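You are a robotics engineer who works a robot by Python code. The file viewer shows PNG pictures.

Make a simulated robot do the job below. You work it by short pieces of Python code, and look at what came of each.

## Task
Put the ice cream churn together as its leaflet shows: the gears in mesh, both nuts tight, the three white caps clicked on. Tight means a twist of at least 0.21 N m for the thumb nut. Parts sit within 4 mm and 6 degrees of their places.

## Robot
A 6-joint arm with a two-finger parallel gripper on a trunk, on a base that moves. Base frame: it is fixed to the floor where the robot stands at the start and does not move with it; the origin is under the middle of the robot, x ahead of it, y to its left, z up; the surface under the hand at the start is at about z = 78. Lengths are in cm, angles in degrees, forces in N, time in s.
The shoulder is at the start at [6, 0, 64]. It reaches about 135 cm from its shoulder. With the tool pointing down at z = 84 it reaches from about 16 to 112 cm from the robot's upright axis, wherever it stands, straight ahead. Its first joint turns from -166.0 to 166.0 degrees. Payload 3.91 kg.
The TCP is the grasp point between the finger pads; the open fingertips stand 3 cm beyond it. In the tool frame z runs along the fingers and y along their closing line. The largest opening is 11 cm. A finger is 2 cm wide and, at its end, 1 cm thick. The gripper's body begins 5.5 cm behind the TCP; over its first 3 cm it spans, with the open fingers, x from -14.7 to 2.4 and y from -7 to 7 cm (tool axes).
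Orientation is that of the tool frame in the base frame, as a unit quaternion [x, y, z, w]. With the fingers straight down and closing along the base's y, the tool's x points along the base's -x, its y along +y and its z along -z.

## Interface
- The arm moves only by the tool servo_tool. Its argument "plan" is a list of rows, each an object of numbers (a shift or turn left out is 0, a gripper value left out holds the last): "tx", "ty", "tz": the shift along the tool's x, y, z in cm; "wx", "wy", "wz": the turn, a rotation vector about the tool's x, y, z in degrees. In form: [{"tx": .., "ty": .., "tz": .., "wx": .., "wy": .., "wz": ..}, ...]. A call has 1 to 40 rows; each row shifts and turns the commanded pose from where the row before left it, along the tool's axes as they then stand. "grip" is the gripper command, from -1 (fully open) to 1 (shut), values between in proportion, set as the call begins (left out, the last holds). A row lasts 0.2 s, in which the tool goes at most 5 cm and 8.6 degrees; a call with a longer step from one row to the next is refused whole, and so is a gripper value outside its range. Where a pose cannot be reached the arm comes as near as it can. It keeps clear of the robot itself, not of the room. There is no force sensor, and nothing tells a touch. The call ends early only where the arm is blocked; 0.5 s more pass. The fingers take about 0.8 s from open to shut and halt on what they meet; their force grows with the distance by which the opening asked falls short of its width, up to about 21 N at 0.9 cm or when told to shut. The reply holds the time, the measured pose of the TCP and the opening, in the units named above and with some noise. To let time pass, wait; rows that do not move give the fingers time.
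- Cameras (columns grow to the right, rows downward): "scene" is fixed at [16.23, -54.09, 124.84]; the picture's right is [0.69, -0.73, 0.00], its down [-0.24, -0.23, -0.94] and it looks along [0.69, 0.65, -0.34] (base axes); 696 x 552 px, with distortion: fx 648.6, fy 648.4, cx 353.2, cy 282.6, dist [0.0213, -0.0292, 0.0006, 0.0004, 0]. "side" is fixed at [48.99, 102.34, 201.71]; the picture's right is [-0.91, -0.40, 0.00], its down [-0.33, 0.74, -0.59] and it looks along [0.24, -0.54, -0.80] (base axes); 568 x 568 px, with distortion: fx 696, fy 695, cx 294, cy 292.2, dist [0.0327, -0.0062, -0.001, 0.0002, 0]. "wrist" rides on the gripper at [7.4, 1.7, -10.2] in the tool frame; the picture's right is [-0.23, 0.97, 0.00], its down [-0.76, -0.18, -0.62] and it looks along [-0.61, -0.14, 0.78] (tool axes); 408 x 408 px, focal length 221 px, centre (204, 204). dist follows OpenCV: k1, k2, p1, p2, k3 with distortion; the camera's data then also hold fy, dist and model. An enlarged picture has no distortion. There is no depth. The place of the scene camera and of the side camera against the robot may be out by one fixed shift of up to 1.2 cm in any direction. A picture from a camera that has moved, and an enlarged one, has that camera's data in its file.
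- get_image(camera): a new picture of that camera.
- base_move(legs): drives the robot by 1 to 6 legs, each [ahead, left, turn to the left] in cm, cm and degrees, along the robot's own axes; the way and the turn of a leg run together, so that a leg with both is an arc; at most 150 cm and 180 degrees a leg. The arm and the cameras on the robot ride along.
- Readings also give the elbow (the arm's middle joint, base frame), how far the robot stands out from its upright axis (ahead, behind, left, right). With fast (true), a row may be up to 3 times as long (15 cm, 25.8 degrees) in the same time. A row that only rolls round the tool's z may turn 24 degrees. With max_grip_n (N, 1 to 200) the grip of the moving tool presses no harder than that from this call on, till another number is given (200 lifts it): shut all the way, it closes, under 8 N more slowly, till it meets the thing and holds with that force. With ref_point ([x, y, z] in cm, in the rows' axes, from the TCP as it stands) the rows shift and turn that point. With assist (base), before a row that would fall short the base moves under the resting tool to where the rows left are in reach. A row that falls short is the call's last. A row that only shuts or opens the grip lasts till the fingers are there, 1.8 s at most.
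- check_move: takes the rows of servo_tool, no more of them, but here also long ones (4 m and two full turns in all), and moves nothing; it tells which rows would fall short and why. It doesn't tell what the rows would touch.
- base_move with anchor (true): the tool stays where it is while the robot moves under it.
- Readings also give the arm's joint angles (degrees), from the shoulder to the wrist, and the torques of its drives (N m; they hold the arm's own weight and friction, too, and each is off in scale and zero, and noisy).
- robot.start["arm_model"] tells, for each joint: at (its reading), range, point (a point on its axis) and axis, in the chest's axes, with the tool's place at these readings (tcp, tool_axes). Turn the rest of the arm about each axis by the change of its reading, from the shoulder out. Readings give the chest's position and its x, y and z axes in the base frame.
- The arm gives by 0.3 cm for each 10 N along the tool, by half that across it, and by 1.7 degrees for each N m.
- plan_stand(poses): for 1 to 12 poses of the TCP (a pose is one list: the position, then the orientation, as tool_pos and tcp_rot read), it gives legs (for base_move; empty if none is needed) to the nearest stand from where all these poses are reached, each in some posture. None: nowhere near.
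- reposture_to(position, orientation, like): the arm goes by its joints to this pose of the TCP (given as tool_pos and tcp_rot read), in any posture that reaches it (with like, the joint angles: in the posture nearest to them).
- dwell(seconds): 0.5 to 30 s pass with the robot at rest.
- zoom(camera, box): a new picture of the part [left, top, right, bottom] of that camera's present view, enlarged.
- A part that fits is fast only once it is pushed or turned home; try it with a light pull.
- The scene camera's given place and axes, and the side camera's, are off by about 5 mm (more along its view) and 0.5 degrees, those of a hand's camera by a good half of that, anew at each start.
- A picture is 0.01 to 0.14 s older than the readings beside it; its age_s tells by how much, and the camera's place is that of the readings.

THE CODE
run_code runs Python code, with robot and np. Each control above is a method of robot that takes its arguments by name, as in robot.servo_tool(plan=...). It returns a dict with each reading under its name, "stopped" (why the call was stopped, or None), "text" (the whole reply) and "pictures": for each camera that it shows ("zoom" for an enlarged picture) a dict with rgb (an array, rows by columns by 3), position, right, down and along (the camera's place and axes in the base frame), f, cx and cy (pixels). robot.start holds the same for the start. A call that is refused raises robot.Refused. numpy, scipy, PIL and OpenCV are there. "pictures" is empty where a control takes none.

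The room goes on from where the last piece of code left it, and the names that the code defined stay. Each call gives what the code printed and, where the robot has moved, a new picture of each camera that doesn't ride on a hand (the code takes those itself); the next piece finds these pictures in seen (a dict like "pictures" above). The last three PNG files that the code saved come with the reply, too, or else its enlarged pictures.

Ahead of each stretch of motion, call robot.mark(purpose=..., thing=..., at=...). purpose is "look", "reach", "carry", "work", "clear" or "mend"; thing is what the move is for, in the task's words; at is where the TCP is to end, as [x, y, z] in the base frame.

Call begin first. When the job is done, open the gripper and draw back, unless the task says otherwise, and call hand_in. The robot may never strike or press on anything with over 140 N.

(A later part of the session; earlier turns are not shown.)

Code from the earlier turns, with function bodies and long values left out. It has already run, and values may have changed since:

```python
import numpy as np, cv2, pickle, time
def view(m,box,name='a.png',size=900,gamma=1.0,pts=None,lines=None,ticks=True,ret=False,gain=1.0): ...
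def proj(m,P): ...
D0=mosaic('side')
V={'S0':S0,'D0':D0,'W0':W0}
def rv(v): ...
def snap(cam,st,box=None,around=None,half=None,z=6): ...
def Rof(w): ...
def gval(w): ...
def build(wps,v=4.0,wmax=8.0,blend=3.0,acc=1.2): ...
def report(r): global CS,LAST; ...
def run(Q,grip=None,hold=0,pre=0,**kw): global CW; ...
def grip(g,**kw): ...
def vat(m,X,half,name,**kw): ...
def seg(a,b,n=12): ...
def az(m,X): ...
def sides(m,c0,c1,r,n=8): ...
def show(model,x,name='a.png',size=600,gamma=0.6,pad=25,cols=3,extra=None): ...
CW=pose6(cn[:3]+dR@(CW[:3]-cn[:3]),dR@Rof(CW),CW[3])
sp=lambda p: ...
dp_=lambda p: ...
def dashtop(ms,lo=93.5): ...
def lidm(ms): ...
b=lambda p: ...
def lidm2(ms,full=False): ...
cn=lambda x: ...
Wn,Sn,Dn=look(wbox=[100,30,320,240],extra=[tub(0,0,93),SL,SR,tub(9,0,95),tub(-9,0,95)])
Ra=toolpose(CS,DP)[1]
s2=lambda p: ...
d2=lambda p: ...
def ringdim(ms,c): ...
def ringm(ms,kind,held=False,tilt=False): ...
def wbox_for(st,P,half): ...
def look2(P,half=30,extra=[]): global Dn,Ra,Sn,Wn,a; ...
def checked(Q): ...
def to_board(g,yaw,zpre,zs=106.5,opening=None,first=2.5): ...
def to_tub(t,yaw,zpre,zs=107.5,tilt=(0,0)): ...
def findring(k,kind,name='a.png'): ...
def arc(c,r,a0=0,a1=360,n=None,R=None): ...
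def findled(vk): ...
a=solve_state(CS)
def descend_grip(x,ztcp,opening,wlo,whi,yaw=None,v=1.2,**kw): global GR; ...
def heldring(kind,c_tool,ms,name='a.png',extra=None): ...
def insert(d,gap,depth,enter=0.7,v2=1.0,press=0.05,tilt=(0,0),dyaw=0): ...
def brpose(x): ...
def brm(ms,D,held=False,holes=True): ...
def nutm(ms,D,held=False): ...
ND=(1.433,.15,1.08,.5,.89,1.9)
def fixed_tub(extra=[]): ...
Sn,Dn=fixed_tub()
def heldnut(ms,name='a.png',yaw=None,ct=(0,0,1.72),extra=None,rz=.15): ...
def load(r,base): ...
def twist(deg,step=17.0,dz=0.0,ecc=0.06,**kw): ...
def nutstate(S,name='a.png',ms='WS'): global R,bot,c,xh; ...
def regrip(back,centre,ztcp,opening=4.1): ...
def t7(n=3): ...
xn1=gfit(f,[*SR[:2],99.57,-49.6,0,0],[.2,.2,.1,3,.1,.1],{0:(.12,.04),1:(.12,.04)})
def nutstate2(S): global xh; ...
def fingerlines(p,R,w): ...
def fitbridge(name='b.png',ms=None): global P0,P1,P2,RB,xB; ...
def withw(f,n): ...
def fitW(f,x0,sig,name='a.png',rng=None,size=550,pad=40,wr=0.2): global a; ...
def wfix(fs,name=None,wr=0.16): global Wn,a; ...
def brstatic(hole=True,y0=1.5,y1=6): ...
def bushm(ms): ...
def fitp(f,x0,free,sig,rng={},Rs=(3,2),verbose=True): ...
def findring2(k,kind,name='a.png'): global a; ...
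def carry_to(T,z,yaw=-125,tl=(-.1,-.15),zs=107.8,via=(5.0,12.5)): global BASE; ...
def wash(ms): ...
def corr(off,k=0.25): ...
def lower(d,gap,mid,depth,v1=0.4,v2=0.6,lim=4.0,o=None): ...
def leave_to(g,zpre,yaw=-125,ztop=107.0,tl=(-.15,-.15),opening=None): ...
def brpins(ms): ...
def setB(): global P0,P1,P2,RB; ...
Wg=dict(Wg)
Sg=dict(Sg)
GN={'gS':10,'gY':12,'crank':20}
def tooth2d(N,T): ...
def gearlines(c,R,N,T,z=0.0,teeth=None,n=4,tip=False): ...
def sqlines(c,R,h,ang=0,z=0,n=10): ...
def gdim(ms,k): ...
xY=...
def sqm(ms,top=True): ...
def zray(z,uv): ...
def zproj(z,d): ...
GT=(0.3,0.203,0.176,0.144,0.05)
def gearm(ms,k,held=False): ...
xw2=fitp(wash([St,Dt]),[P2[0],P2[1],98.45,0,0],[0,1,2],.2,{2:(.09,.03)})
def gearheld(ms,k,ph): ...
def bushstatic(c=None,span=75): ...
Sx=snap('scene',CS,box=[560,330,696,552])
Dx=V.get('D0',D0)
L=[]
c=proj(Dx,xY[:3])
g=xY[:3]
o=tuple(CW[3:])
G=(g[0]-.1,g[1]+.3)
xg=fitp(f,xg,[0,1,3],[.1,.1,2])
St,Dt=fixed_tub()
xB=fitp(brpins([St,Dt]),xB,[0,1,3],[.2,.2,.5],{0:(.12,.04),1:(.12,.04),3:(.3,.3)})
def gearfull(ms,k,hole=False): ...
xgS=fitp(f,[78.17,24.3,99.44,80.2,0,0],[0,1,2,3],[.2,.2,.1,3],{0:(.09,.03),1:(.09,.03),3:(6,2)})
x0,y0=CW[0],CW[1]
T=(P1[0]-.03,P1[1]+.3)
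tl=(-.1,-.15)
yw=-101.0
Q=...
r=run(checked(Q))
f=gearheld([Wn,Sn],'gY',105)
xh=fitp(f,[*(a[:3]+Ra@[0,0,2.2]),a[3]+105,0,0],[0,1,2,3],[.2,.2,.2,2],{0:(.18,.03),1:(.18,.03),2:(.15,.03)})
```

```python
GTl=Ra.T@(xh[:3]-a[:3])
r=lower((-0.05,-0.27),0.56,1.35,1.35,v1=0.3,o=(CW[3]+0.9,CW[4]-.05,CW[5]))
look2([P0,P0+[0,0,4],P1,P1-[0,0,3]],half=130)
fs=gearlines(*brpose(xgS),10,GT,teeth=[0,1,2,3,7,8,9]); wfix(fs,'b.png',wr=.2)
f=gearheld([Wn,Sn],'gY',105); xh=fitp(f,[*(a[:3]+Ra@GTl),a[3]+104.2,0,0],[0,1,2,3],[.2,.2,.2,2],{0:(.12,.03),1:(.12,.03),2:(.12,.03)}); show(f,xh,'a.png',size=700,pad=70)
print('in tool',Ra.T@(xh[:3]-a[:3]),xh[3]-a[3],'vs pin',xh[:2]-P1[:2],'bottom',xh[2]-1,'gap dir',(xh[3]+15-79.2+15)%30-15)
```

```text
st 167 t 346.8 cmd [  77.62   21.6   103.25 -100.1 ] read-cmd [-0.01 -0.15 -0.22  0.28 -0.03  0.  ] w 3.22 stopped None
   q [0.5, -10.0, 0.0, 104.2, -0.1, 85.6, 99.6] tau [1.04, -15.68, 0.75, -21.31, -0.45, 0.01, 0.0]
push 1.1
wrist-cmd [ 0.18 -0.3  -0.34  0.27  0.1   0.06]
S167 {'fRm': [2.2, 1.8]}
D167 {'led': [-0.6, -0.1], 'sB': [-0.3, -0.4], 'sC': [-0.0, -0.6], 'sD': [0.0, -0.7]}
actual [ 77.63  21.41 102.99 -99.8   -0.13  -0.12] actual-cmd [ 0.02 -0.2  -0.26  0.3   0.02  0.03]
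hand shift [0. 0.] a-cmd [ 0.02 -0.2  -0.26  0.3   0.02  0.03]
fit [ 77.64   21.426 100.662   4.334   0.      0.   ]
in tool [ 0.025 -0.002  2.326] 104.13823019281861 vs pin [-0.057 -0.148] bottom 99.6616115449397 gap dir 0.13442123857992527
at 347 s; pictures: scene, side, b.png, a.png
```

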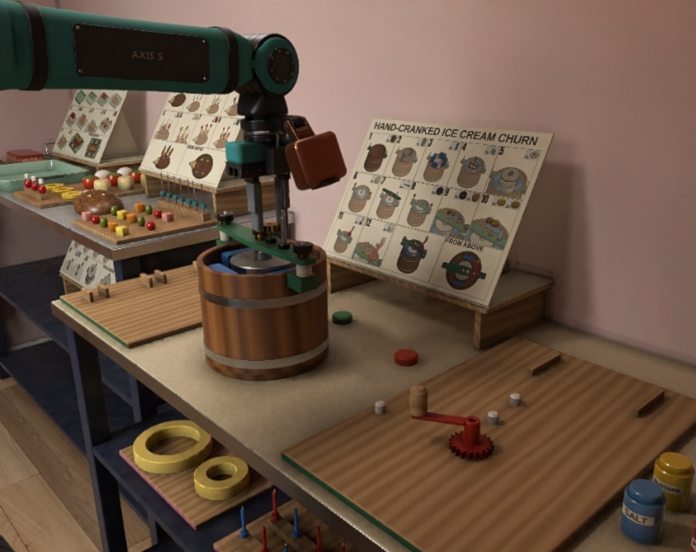

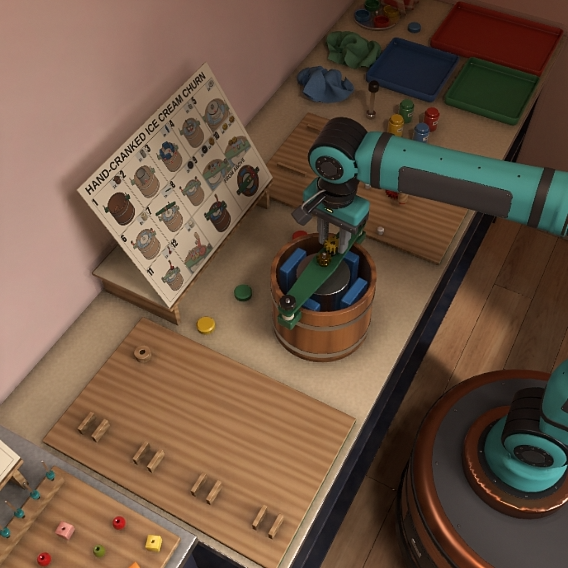

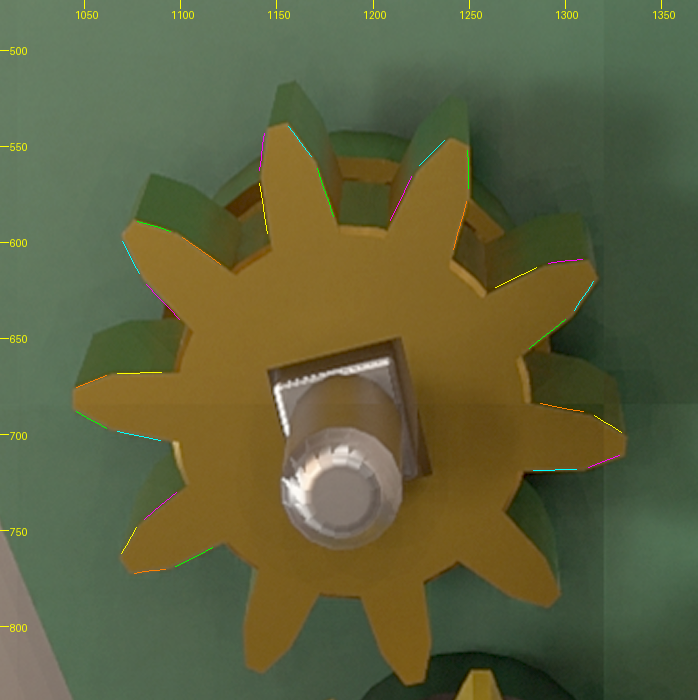

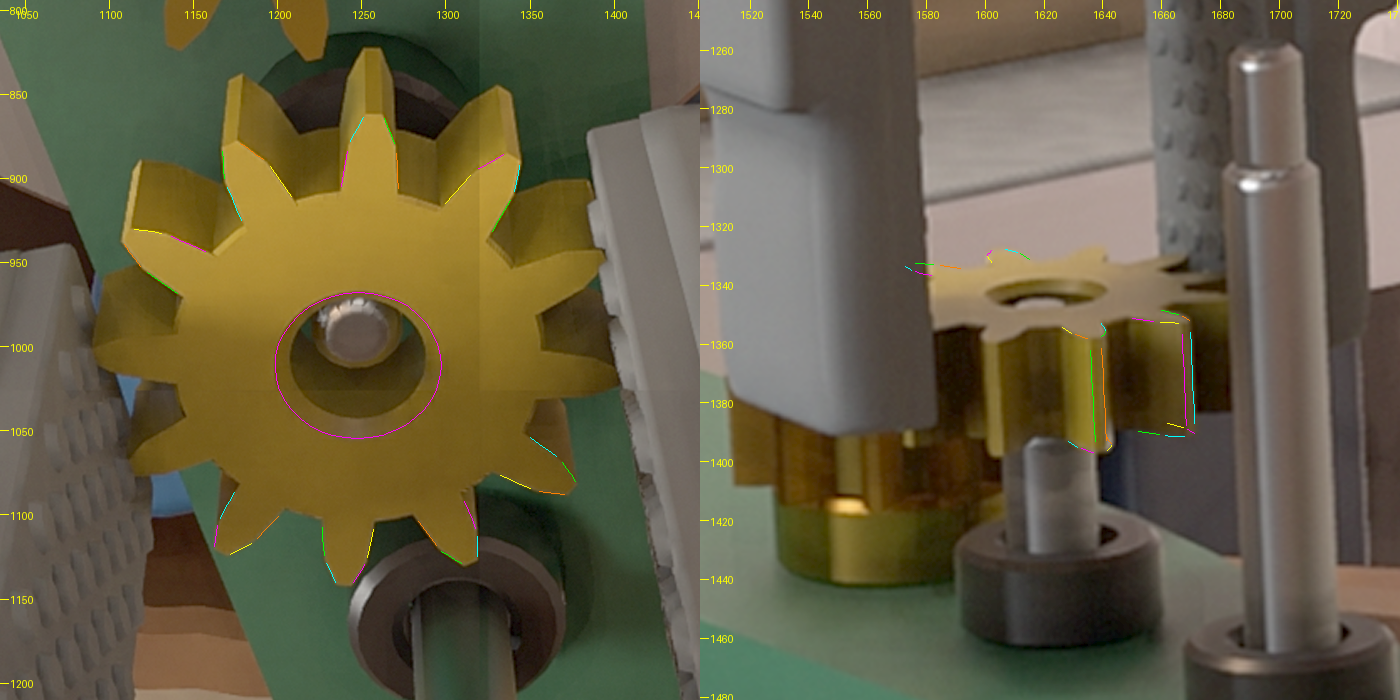

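```python
r=lower((0.05,0.16),0.1,0.65,1.26,v1=0.25,v2=0.3)
look2([P0,P0+[0,0,4],P1,P1-[0,0,3]],half=130)
f=gearheld([Wn,Sn],'gY',105); xh=fitp(f,[*(a[:3]+Ra@GTl),a[3]+104.2,0,0],[0,1,2,3],[.2,.2,.2,2],{0:(.12,.03),1:(.12,.03),2:(.12,.03)}); show(f,xh,'a.png',size=800,pad=150)
print('in tool',Ra.T@(xh[:3]-a[:3]),xh[3]-a[3],'vs pin',xh[:2]-P1[:2],'bottom',xh[2]-1,'gap dir',(xh[3]+15-79.2+15)%30-15)
```

```text
st 168 t 347.9 cmd [  77.67   21.76  102.6  -100.1 ] read-cmd [-0.14 -0.37 -0.11  0.28 -0.03  0.  ] w 3.22 stopped None
   q [0.4, -10.0, 0.0, 104.8, -0.1, 84.9, 99.7] tau [1.29, -16.23, 0.2, -20.7, -0.45, 0.4, 0.03]
push 1.1
st 169 t 348.7 cmd [  77.67   21.76  101.99 -100.1 ] read-cmd [ 0.05 -0.18 -0.15  0.28 -0.03  0.  ] w 3.22 stopped None
   q [0.4, -9.9, 0.0, 105.5, -0.1, 84.3, 99.7] tau [-0.03, -16.31, 0.88, -20.46, -0.49, 0.33, 0.14]
push 1.3
wrist-cmd [ 0.11 -0.35 -0.3   0.32  0.21  0.2 ]
S169 {'fRm': [0.4, 4.1]}
D169 {'led': [2.3, 0.5], 'sB': [2.4, 0.6], 'sC': [2.5, 0.1], 'sD': [2.6, -0.1]}
actual [ 77.67  21.51 101.76 -99.79  -0.08  -0.08] actual-cmd [-0.   -0.25 -0.23  0.31  0.07  0.07]
fit [77.671 21.534 99.437  4.382  0.     0.   ]
in tool [ 0.027 -0.001  2.323] 104.17212486769995 vs pin [-0.025 -0.04 ] bottom 98.4365916546374 gap dir 0.18170570621054338
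at 349 s; pictures: scene, side, a.png
```

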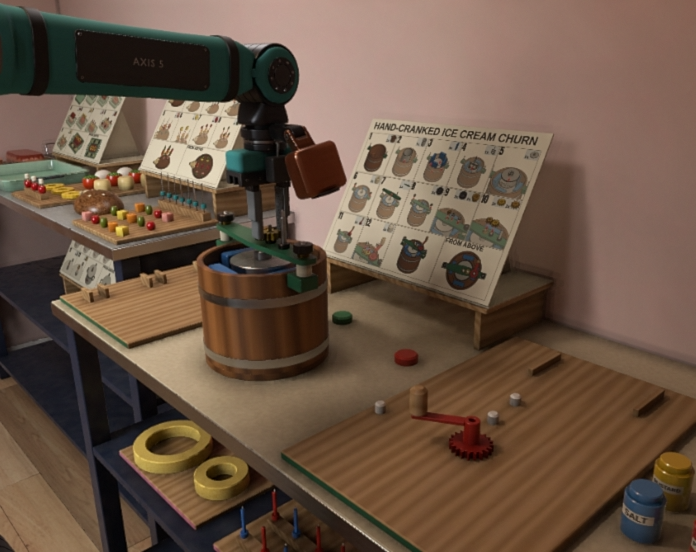

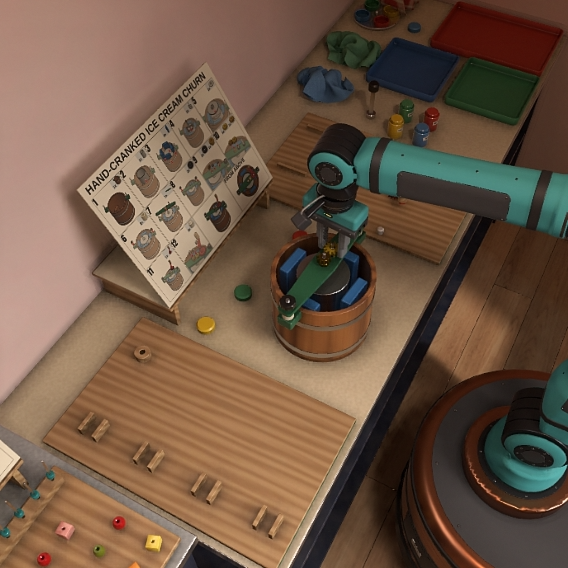

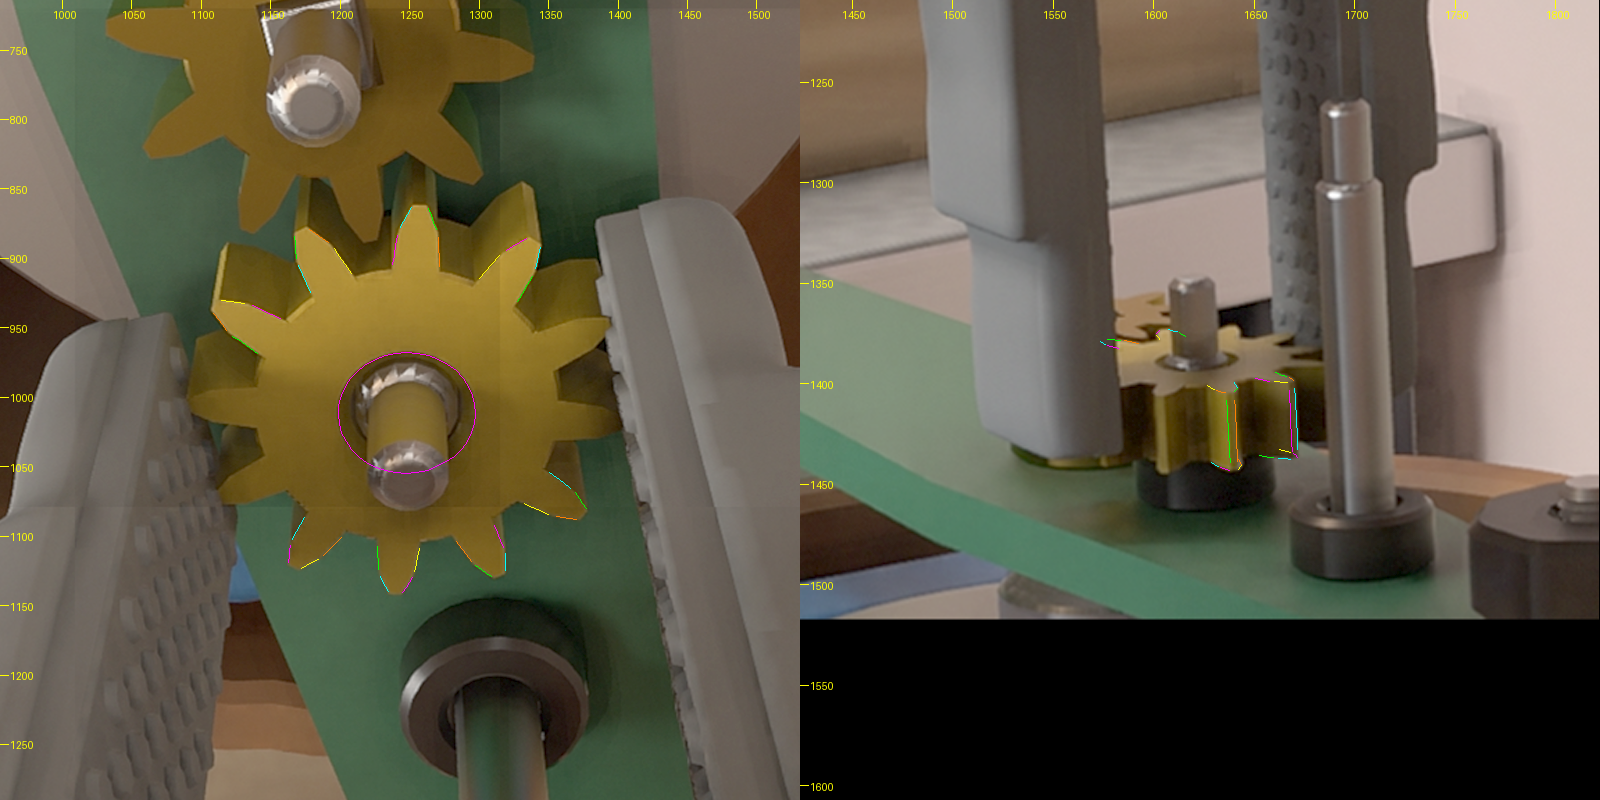

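```python
def crankd(ms):
    def f(x):
        c=np.array(x[:3]); R=rv([0,0,x[3]]); u=R[:,2]; rh,rt,rc,L,rk,hk,aw,ph=x[4:12]; out=[]
        for m in ms:
            a0=az(m,c); g=c-3*u
            out+=[(m,arc(c,rt,n=40)),(m,arc(c,rc,n=30))]+[(m,q) for q in sides(m,c-.7*u,c-2.8*u,rh,n=16)]
            tt=[i for i in range(20) if abs((116.7+18*i-a0+180)%360-180)<125]
            out+=[(m,q) for q in gearlines(g,R@rv([0,0,ph]),20,GT,teeth=tt)]
            if m['cam']=='scene':
                k=c+R@[L,0,hk]; out+=[(m,q) for q in sides(m,k-.8*u,k-3.0*u,rk,n=20)]+[(m,arc(k,.58,n=24))]
                out+=[(m,seg(c+R@[1.3,-aw,-.05],c+R@[5.2,-aw,-.05],20))]
        return out
    return f
f=crankd([Sg]); xc=fitp(f,[75.82,-17.17,83.07,116.7,.98,.9,.53,6.6,1.1,3.5,.7,0],[0,1,3,4,5,6,7,8,9,10,11],[.2,.2,2,.05,.05,.05,.1,.05,.1,.05,2],{0:(.09,.03),1:(.09,.03),11:(6,1.5)}); show(crankd([Sg,Wg]),xc,'a.png',size=900,cols=2)
```

```text
fit [ 75.839 -17.11   83.07  116.733   0.984   0.913   0.529   6.611   1.095   3.496   0.7     0.101]
at 349 s; pictures: a.png
```

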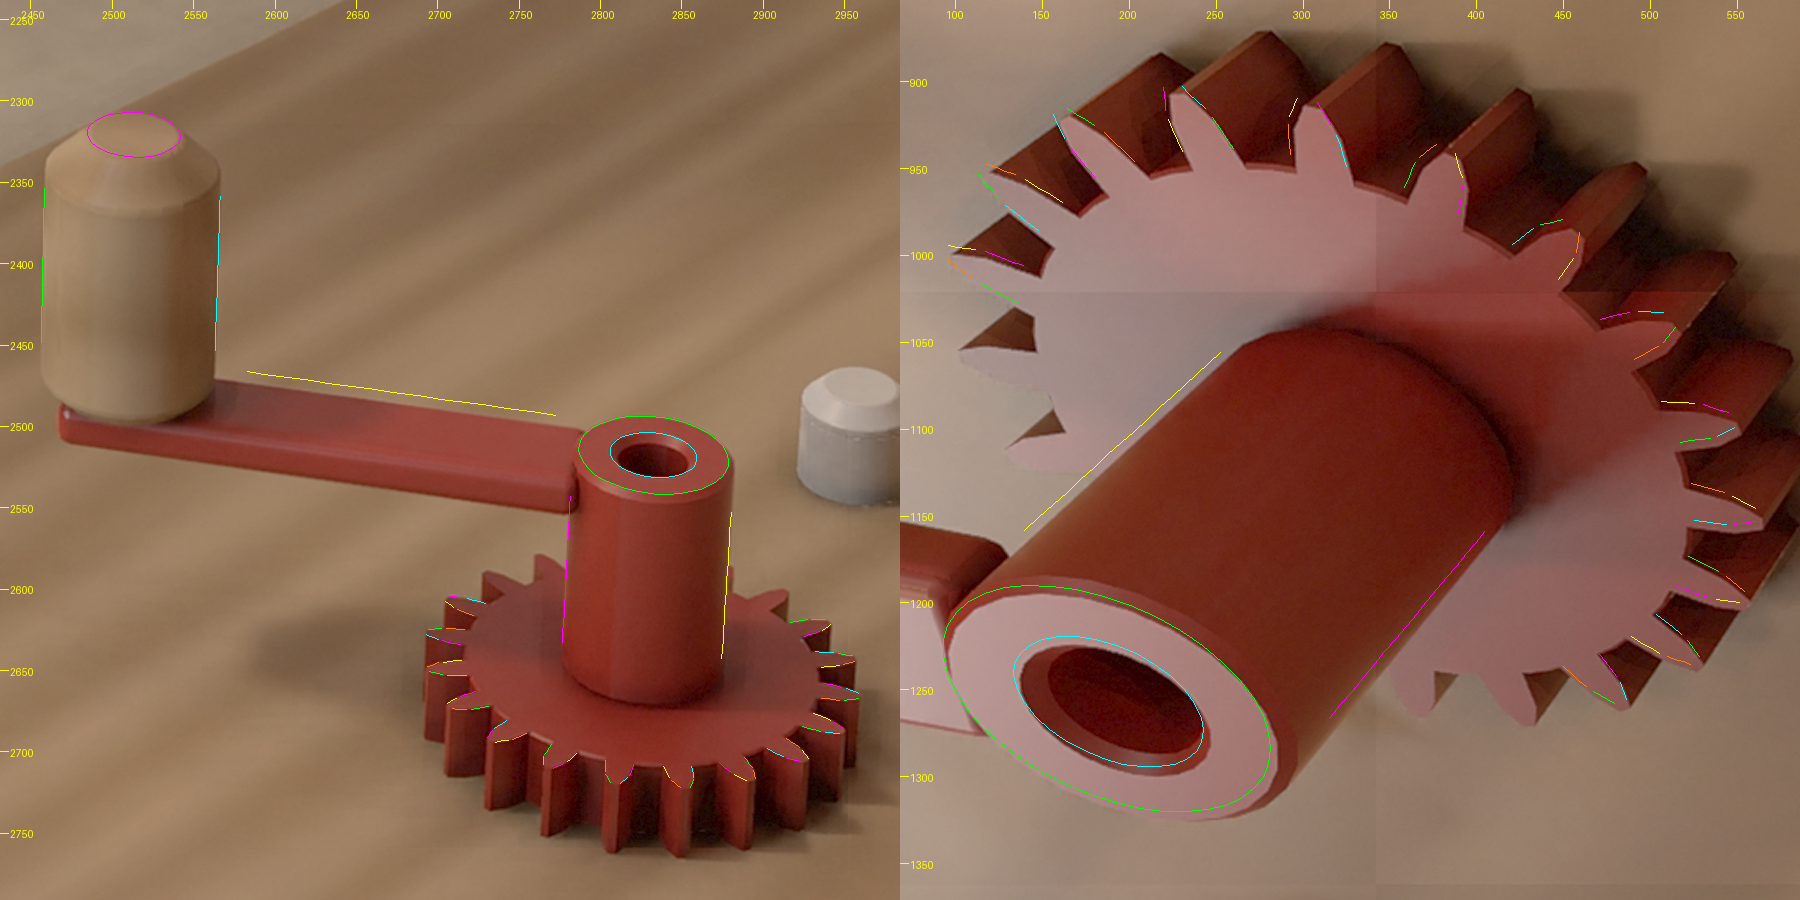

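```python
robot.mark(purpose='clear',thing='yellow gear',at=[float(P1[0]),float(P1[1]),107.5])
grip(gval(4.2))
g=xc[:3]
robot.mark(purpose='reach',thing='red crank',at=[float(g[0]),float(g[1]),83.45])
x0,y0=CW[0],CW[1]; o=tuple(CW[3:]); tl=(-.15,-.1); G=(g[0]-.1,g[1]+.2)
Q=build([((x0,y0,108.3,*o),2.2),((x0-.5,8,108.0,-35,*tl),4.5),((x0-1.2,-6,103,35,*tl),4.5),((*G,92.0,112,*tl),4.5),((*G,89.5,116.6,*tl),2.5),((*G,85.7,116.6,*tl),2.0)],v=4.5,wmax=8.3,blend=1.5)
print(len(Q)); r=run(checked(Q))
CD=xc[4:12].copy()
def crankm(ms,held=False,arm0=116.7):
    rh,rt,rc,L,rk,hk,aw,ph=CD
    def f(x):
        c,R=brpose(x); u=R[:,2]; out=[]
        for m in ms:
            a0=az(m,c); g=c-3*u; w=m['cam']=='wrist'
            if w or not held: out+=[(m,arc(c,rt,n=40,R=R)),(m,arc(c,rc,n=30,R=R))]
            if not w and not held: out+=[(m,q) for q in sides(m,c-.7*u,c-2.8*u,rh,n=16)]
            tt=[i for i in range(20) if abs((arm0+18*i-a0+180)%360-180)<(60 if w else 75 if held else 125)]
            out+=[(m,q) for q in gearlines(g,R,20,GT,teeth=tt)]
            if not w:
                for i in tt:
                    if abs((arm0+18*i-a0+180)%360-180)<60:
                        Rk=R@rv([0,0,18*i])
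                        if m['cam']=='scene':
                            for s in (1,-1): out.append((m,seg(g+Rk@[2.7,s*.05,-.1],g+Rk@[2.7,s*.05,-.9],6)))
                            out+=[(m,q) for q in gearlines(g,R,20,GT,z=-1,teeth=[i])]
                k=c+R@[L,0,hk]; out+=[(m,q) for q in sides(m,k-.8*u,k-3.0*u,rk,n=20)]
        return out
    return f
look2([g,g-[0,0,4]],half=200)
xk=np.array([*xc[:4],0,0]); wfix([L for m,L in crankm([Wn])(xk)],wr=.24)
xk=fitp(crankm([Wn]),xk,[0,1,3],[.1,.1,2]); show(crankm([Wn,Sn]),xk,'a.png',size=800)
St,Dt=fixed_tub(); xB=fitp(brpins([St,Dt]),xB,[0,1,3],[.2,.2,.5],{0:(.12,.04),1:(.12,.04),3:(.3,.3)}); setB()
xgS=fitp(gearfull([St,Dt],'gS'),xgS,[0,1,2,3],[.2,.2,.1,3],{0:(.09,.03),1:(.09,.03),3:(6,2)})
xgY=fitp(gearfull([St,Dt],'gY',True),[P1[0],P1[1],99.44,4.3,0,0],[0,1,2,3],[.2,.2,.1,3],{0:(.09,.03),1:(.09,.03),3:(6,2)})
show(lambda x:gearfull([St,Dt],'gS')(xgS)+gearfull([St,Dt],'gY',True)(xgY),None,'b.png',size=800,pad=40)
```

```text
st 170 t 349.3 cmd [  77.67   21.76  101.99 -100.1 ] read-cmd [ 0.03 -0.34 -0.24  0.28 -0.03  0.  ] w 4.2 stopped None
   q [0.4, -10.0, 0.0, 105.6, -0.1, 84.2, 99.8] tau [0.03, -15.47, 0.15, -21.37, -0.41, 0.12, 0.08]
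35
st 171 t 357.1 cmd [ 75.74 -16.91  85.7  116.6 ] read-cmd [ 0.34 -0.14 -0.3   0.31  0.13  0.51] w 4.2 stopped None
   q [39.2, 4.2, 0.0, 108.3, -0.1, 67.5, -155.8] tau [-0.89, -29.55, 0.22, -19.76, 0.02, 0.2, 0.09]
wrist-cmd [ 0.15 -0.33 -0.43  0.3  -0.05  0.23]
S171 {'fLp': [-1.0, 4.8], 'fLm': [-1.4, 4.9]}
D171 {}
actual [ 76.   -17.09  85.35 116.9   -0.09   0.3 ] actual-cmd [ 0.27 -0.18 -0.35  0.3   0.06  0.4 ]
hand shift [0.15  0.062] a-cmd [ 0.42 -0.12 -0.35  0.3   0.06  0.4 ]
fit [ 75.846 -17.108  83.07  116.531   0.      0.   ]
fit [78.168 24.287 97.64  -9.877  0.     0.   ]
[78.168 24.287 97.64 ] [ 77.696  21.578 100.527] [ 77.01   17.637 103.514]
fit [78.223 24.387 99.437 80.443  0.     0.   ]
fit [77.676 21.537 99.437  4.425  0.     0.   ]
at 357 s; pictures: scene, side, a.png, b.png
```

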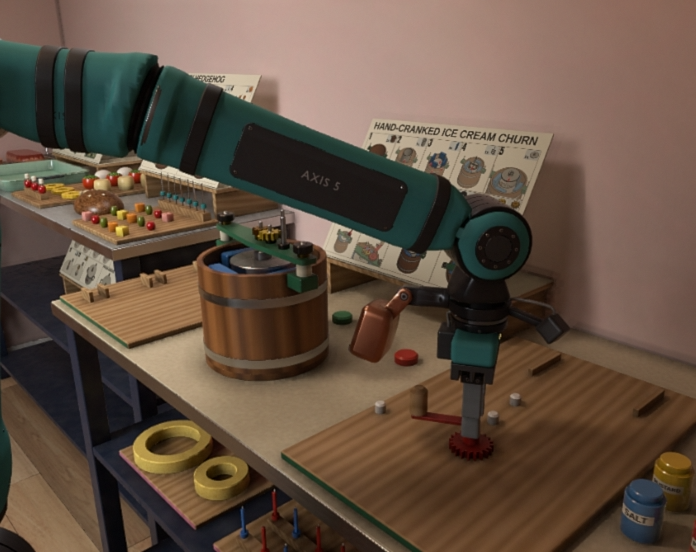

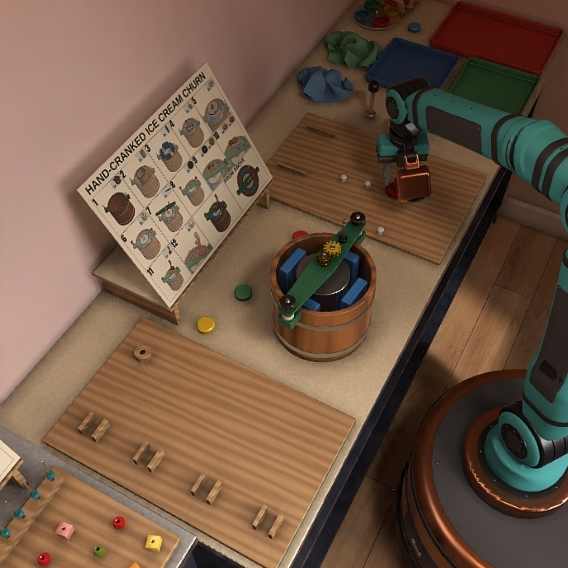

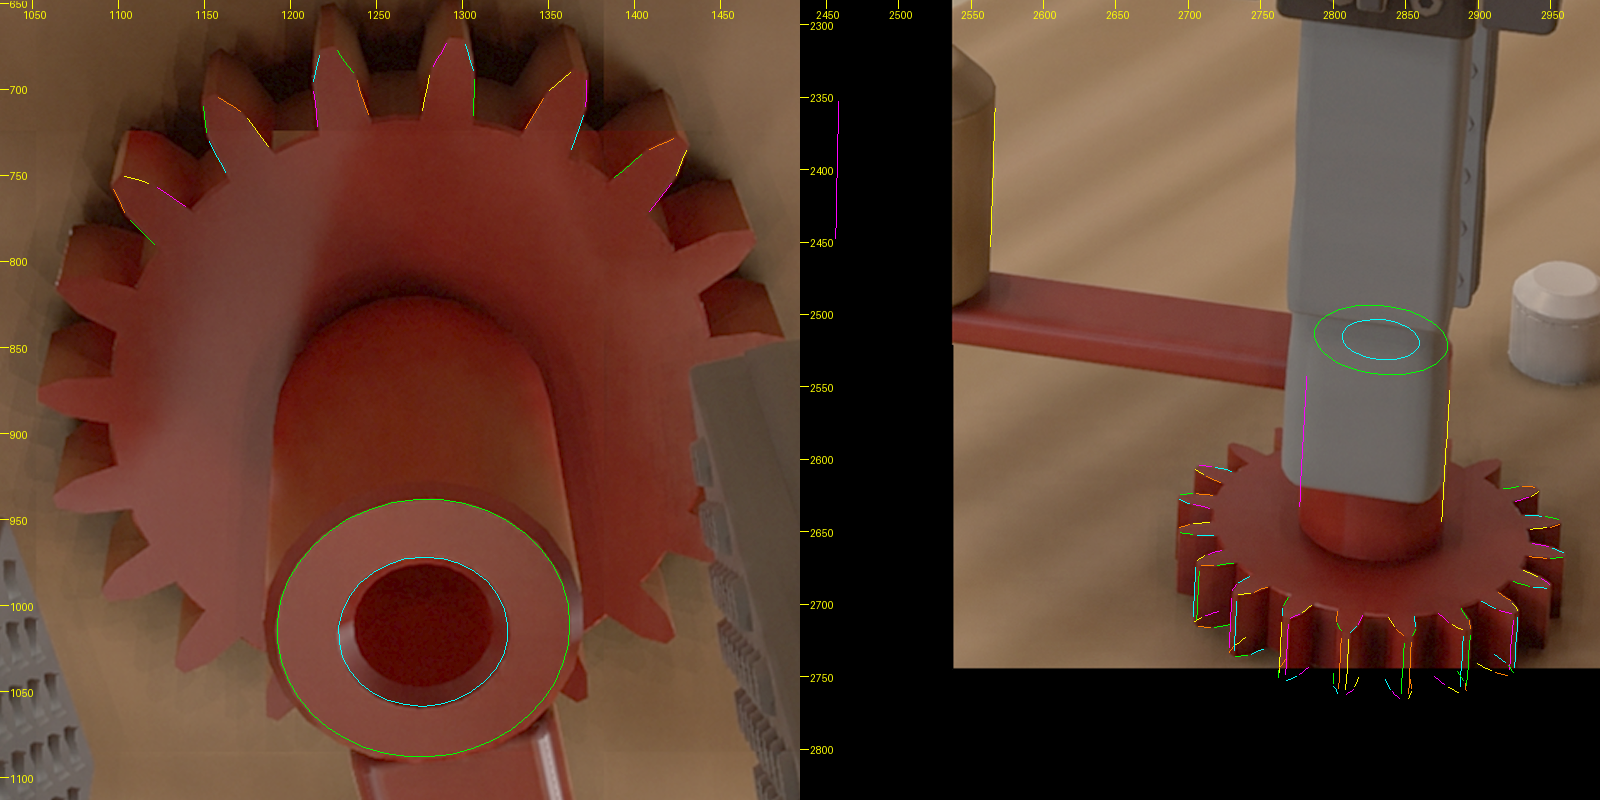

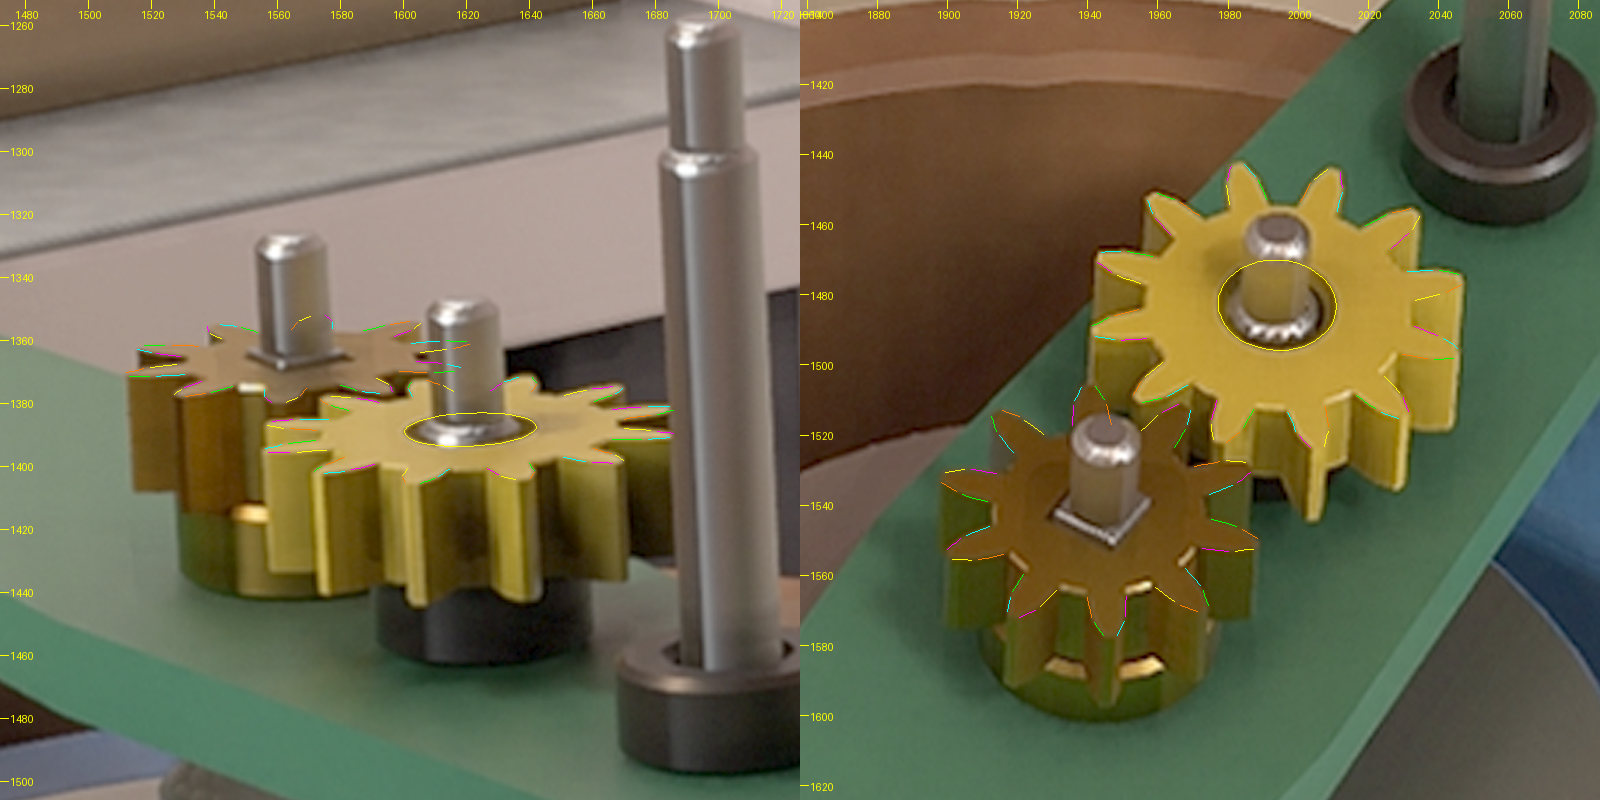

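```python
a[:2]-=0.25*((a-CW)[:2]-[0.2,-0.18])
r=descend_grip(xk[:2],83.52,4.2,1.7,2.1,yaw=xk[3])
robot.mark(purpose='carry',thing='red crank',at=[float(P2[0]),float(P2[1]),102.9])
x0,y0=CW[0],CW[1]; T=(P2[0]-.08,P2[1]+.2); tl=(-.1,-.15); yw=-9.3
Q=build([((x0,y0,88.0,*CW[3:]),2.5),((x0+.4,y0+10,103.0,68,*tl),4.5),((T[0],7,111.0,22,*tl),4.5),((*T,110.8,yw,*tl),3.5),((*T,108.75,yw,*tl),1.2)],v=4.5,wmax=8.2,blend=2.0)
print(len(Q)); r=run(checked(Q)); BASE=r['joint torques'][1]+r['joint torques'][3]
look2([P1,P2+[0,0,5],P2,P2-[0,0,5],P2+[7.5,-1,8],P2+[-3,0,0]],half=130)
f=crankm([Wn,Sn],held=True,arm0=-9); xh=fitp(f,[*(a[:3]+Ra@[0,0,.45]),a[3],a[4],a[5]],[0,1,2,3],[.2,.2,.2,2],{0:(.21,.03),1:(.21,.03),2:(.15,.05)}); xh=fitp(f,xh,range(6),[.2,.2,.2,2,1,1]); show(f,xh,'a.png',size=800,pad=70)
c,R=brpose(xh); bot=c-4*R[:,2]
print('in tool',Ra.T@(xh[:3]-a[:3]),xh[3]-a[3],'bottom vs pin',bot-P2)
vat(Wn,P2-[0,0,4],520,'b.png',gamma=0.6,lines=[proj(Wn,L) for m,L in gearfull([Wn],'gS')(xgS)+gearfull([Wn],'gY',True)(xgY)+wash([Wn])(xw2)+nutm([Wn],ND)(xn1)])
```

```text
st 172 t 358.1 cmd [ 75.48 -16.97  83.87 116.23] read-cmd [ 0.16 -0.24 -0.31  0.17  0.04  0.14] w 4.2 stopped None
   q [39.7, 4.4, 0.0, 110.0, 0.4, 65.1, -155.9] tau [-0.42, -29.75, -0.21, -19.75, -0.19, 0.2, 0.07]
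st 173 t 358.7 cmd [ 75.48 -16.97  83.87 116.23] read-cmd [ 0.16 -0.24 -0.31  0.17  0.04  0.14] w 1.99 stopped None
   q [39.6, 4.5, 0.0, 110.0, 0.3, 65.1, -155.8] tau [-0.14, -28.28, 0.48, -20.05, -0.05, 0.35, 0.09]
23
st 174 t 363.8 cmd [ 76.93  17.84 108.75  -9.3 ] read-cmd [-0.09 -0.2  -0.16  0.35  0.09  0.04] w 1.99 stopped None
   q [5.0, -10.3, 0.0, 98.8, 0.0, 91.3, 4.3] tau [-0.18, -16.33, 0.3, -21.85, -0.23, -0.18, 0.05]
wrist-cmd [ 0.04 -0.08 -0.37  0.46  0.2   0.11]
S174 {'fRp': [2.1, 6.7], 'fRm': [2.5, 6.9], 'led': [2.1, 6.6], 'sA': [2.0, 5.4], 'sB': [2.0, 5.9], 'sC': [1.9, 6.6], 'sD': [1.9, 6.9]}
D174 {'led': [0.2, 2.8], 'sB': [0.1, 2.9], 'sC': [0.1, 3.0]}
actual [ 76.85  17.6  108.45  -8.92   0.07  -0.11] actual-cmd [-0.08 -0.23 -0.3   0.38  0.17  0.04]
fit [ 76.833  17.609 108.078  -8.866   0.071  -0.108]
fit [ 76.828  17.609 108.08   -8.985  -0.036  -0.243]
in tool [0.023 0.001 0.366] -0.06457332833354457 bottom vs pin [-0.166 -0.03   0.566]
b.png origin 730 277 scale 0.8654
at 364 s; pictures: scene, side, a.png, b.png
```

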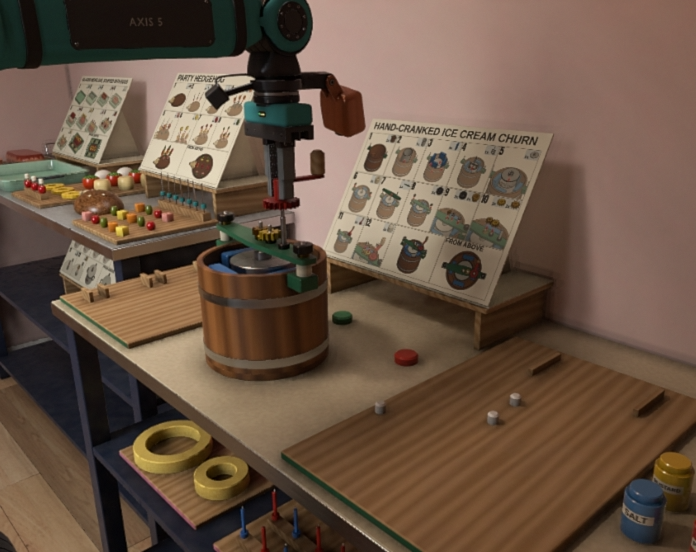

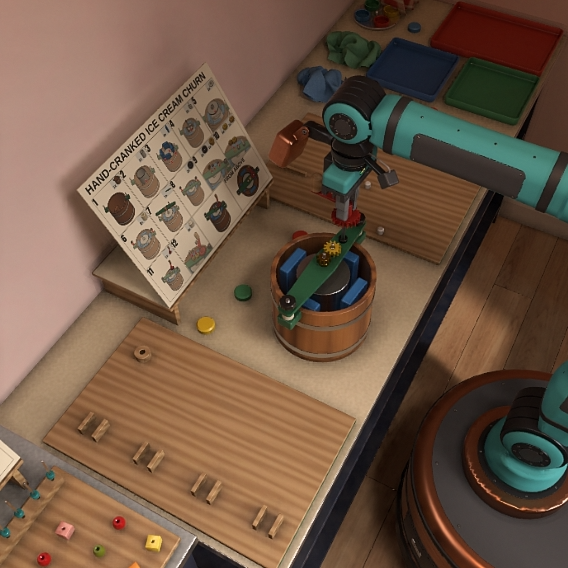

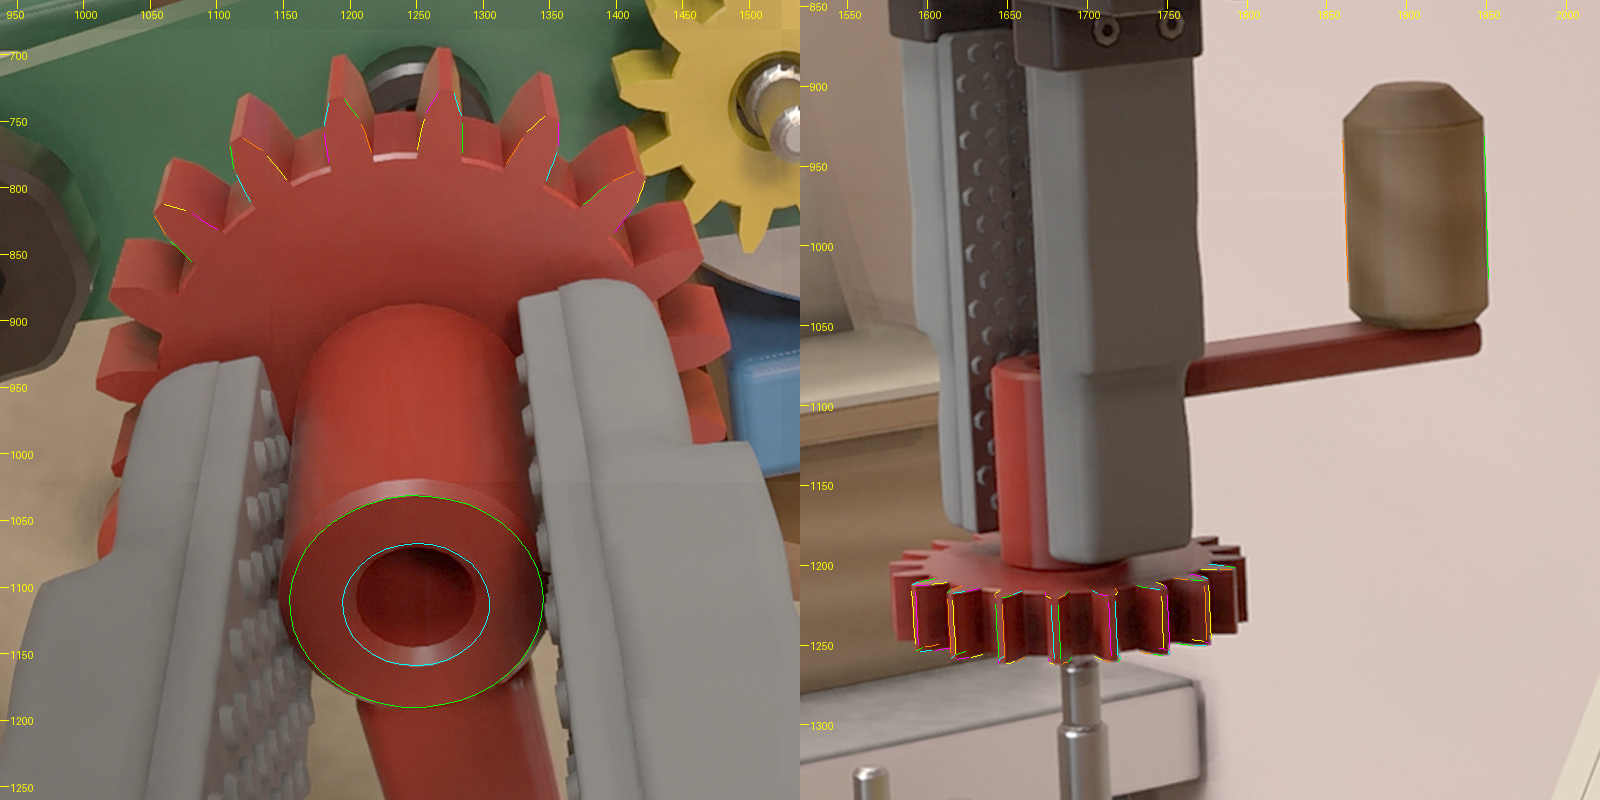

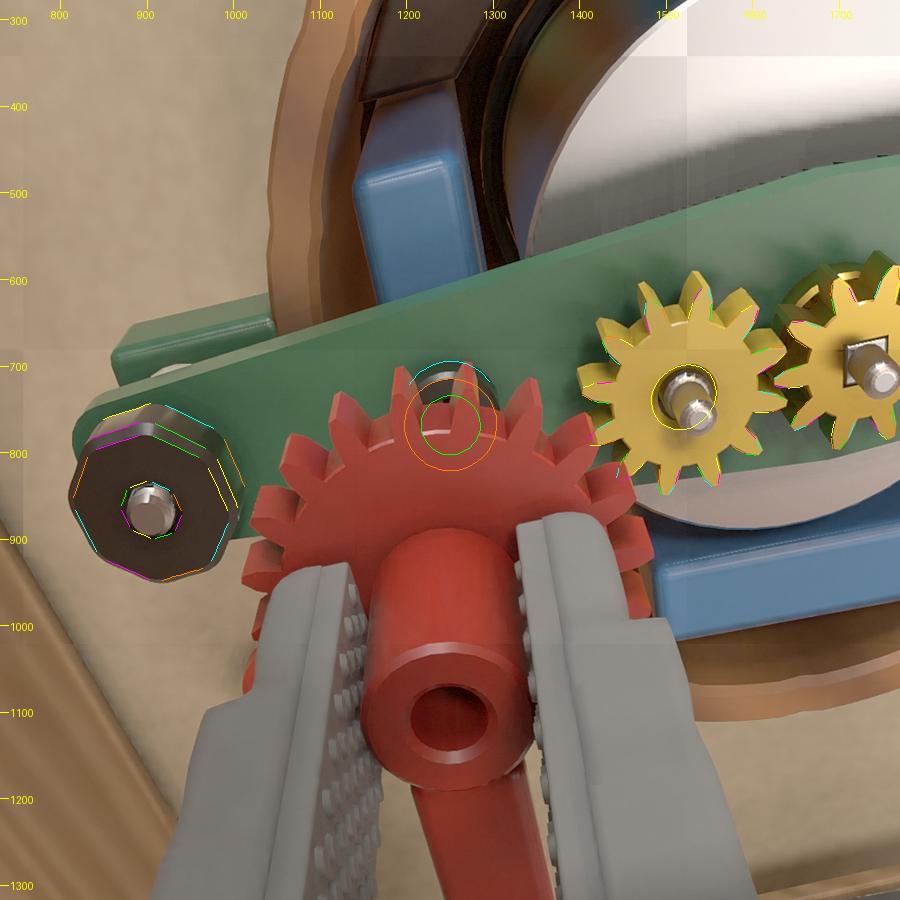

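```python
CT=Ra.T@(xh[:3]-a[:3])
r=lower((0.15,0.03),0.56,2.2,4.3,v1=0.35,v2=0.6,o=(CW[3]-0.1,CW[4],CW[5]+.2))
look2([P1,P2+[0,0,2],P2,P2-[0,0,5],P2+[7.5,-1,4],P2+[-3,0,-3]],half=130)
f=crankm([Wn,Sn],held=True,arm0=-9); xh=fitp(f,[*(a[:3]+Ra@CT),a[3],a[4],a[5]],[0,1,2,3],[.2,.2,.2,2],{0:(.12,.03),1:(.12,.03),2:(.15,.05)}); xh=fitp(f,xh,range(6),[.2,.2,.2,2,1,1]); show(f,xh,'a.png',size=800,pad=170)
c,R=brpose(xh); bot=c-4*R[:,2]
print('in tool',Ra.T@(xh[:3]-a[:3]),xh[3]-a[3],'bottom vs pin',bot[:2]-P2[:2],bot[2])
```

```text
st 175 t 365.7 cmd [ 77.08  17.87 106.55  -9.4 ] read-cmd [-0.11 -0.24 -0.34  0.45  0.11  0.06] w 1.99 stopped None
   q [4.9, -10.2, 0.0, 101.1, 0.0, 89.1, 4.4] tau [-0.32, -16.7, 0.45, -21.68, -0.11, -0.07, 0.08]
push -0.2
st 176 t 367.0 cmd [ 77.08  17.87 104.45  -9.4 ] read-cmd [-0.02 -0.1  -0.24  0.45  0.    0.19] w 1.99 stopped None
   q [4.8, -10.2, 0.0, 103.3, -0.1, 87.0, 4.5] tau [-1.63, -15.64, 0.38, -22.11, 0.42, -0.49, 0.09]
push 0.4
wrist-cmd [ 0.01 -0.13 -0.35  0.44 -0.02  0.31]
S176 {'fRp': [3.5, 3.0], 'fRm': [3.9, 3.1], 'led': [3.1, 3.1], 'sA': [3.0, 1.9], 'sB': [3.0, 2.2], 'sC': [3.3, 2.9], 'sD': [3.4, 3.3]}
D176 {'led': [1.0, -0.6], 'sA': [1.0, -1.0], 'sB': [1.1, -0.9], 'sC': [1.0, -0.8]}
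actual [ 77.07  17.67 104.15  -8.94  -0.06   0.26] actual-cmd [-0.01 -0.19 -0.3   0.46  0.04  0.21]
fit [ 77.045  17.675 103.785  -8.842  -0.058   0.26 ]
fit [ 77.043  17.676 103.785  -8.898  -0.126   0.215]
in tool [ 0.021 -0.001  0.367] 0.0374291929815076 bottom vs pin [0.018 0.03 ] 99.78533662704805
at 367 s; pictures: scene, side, a.png
```

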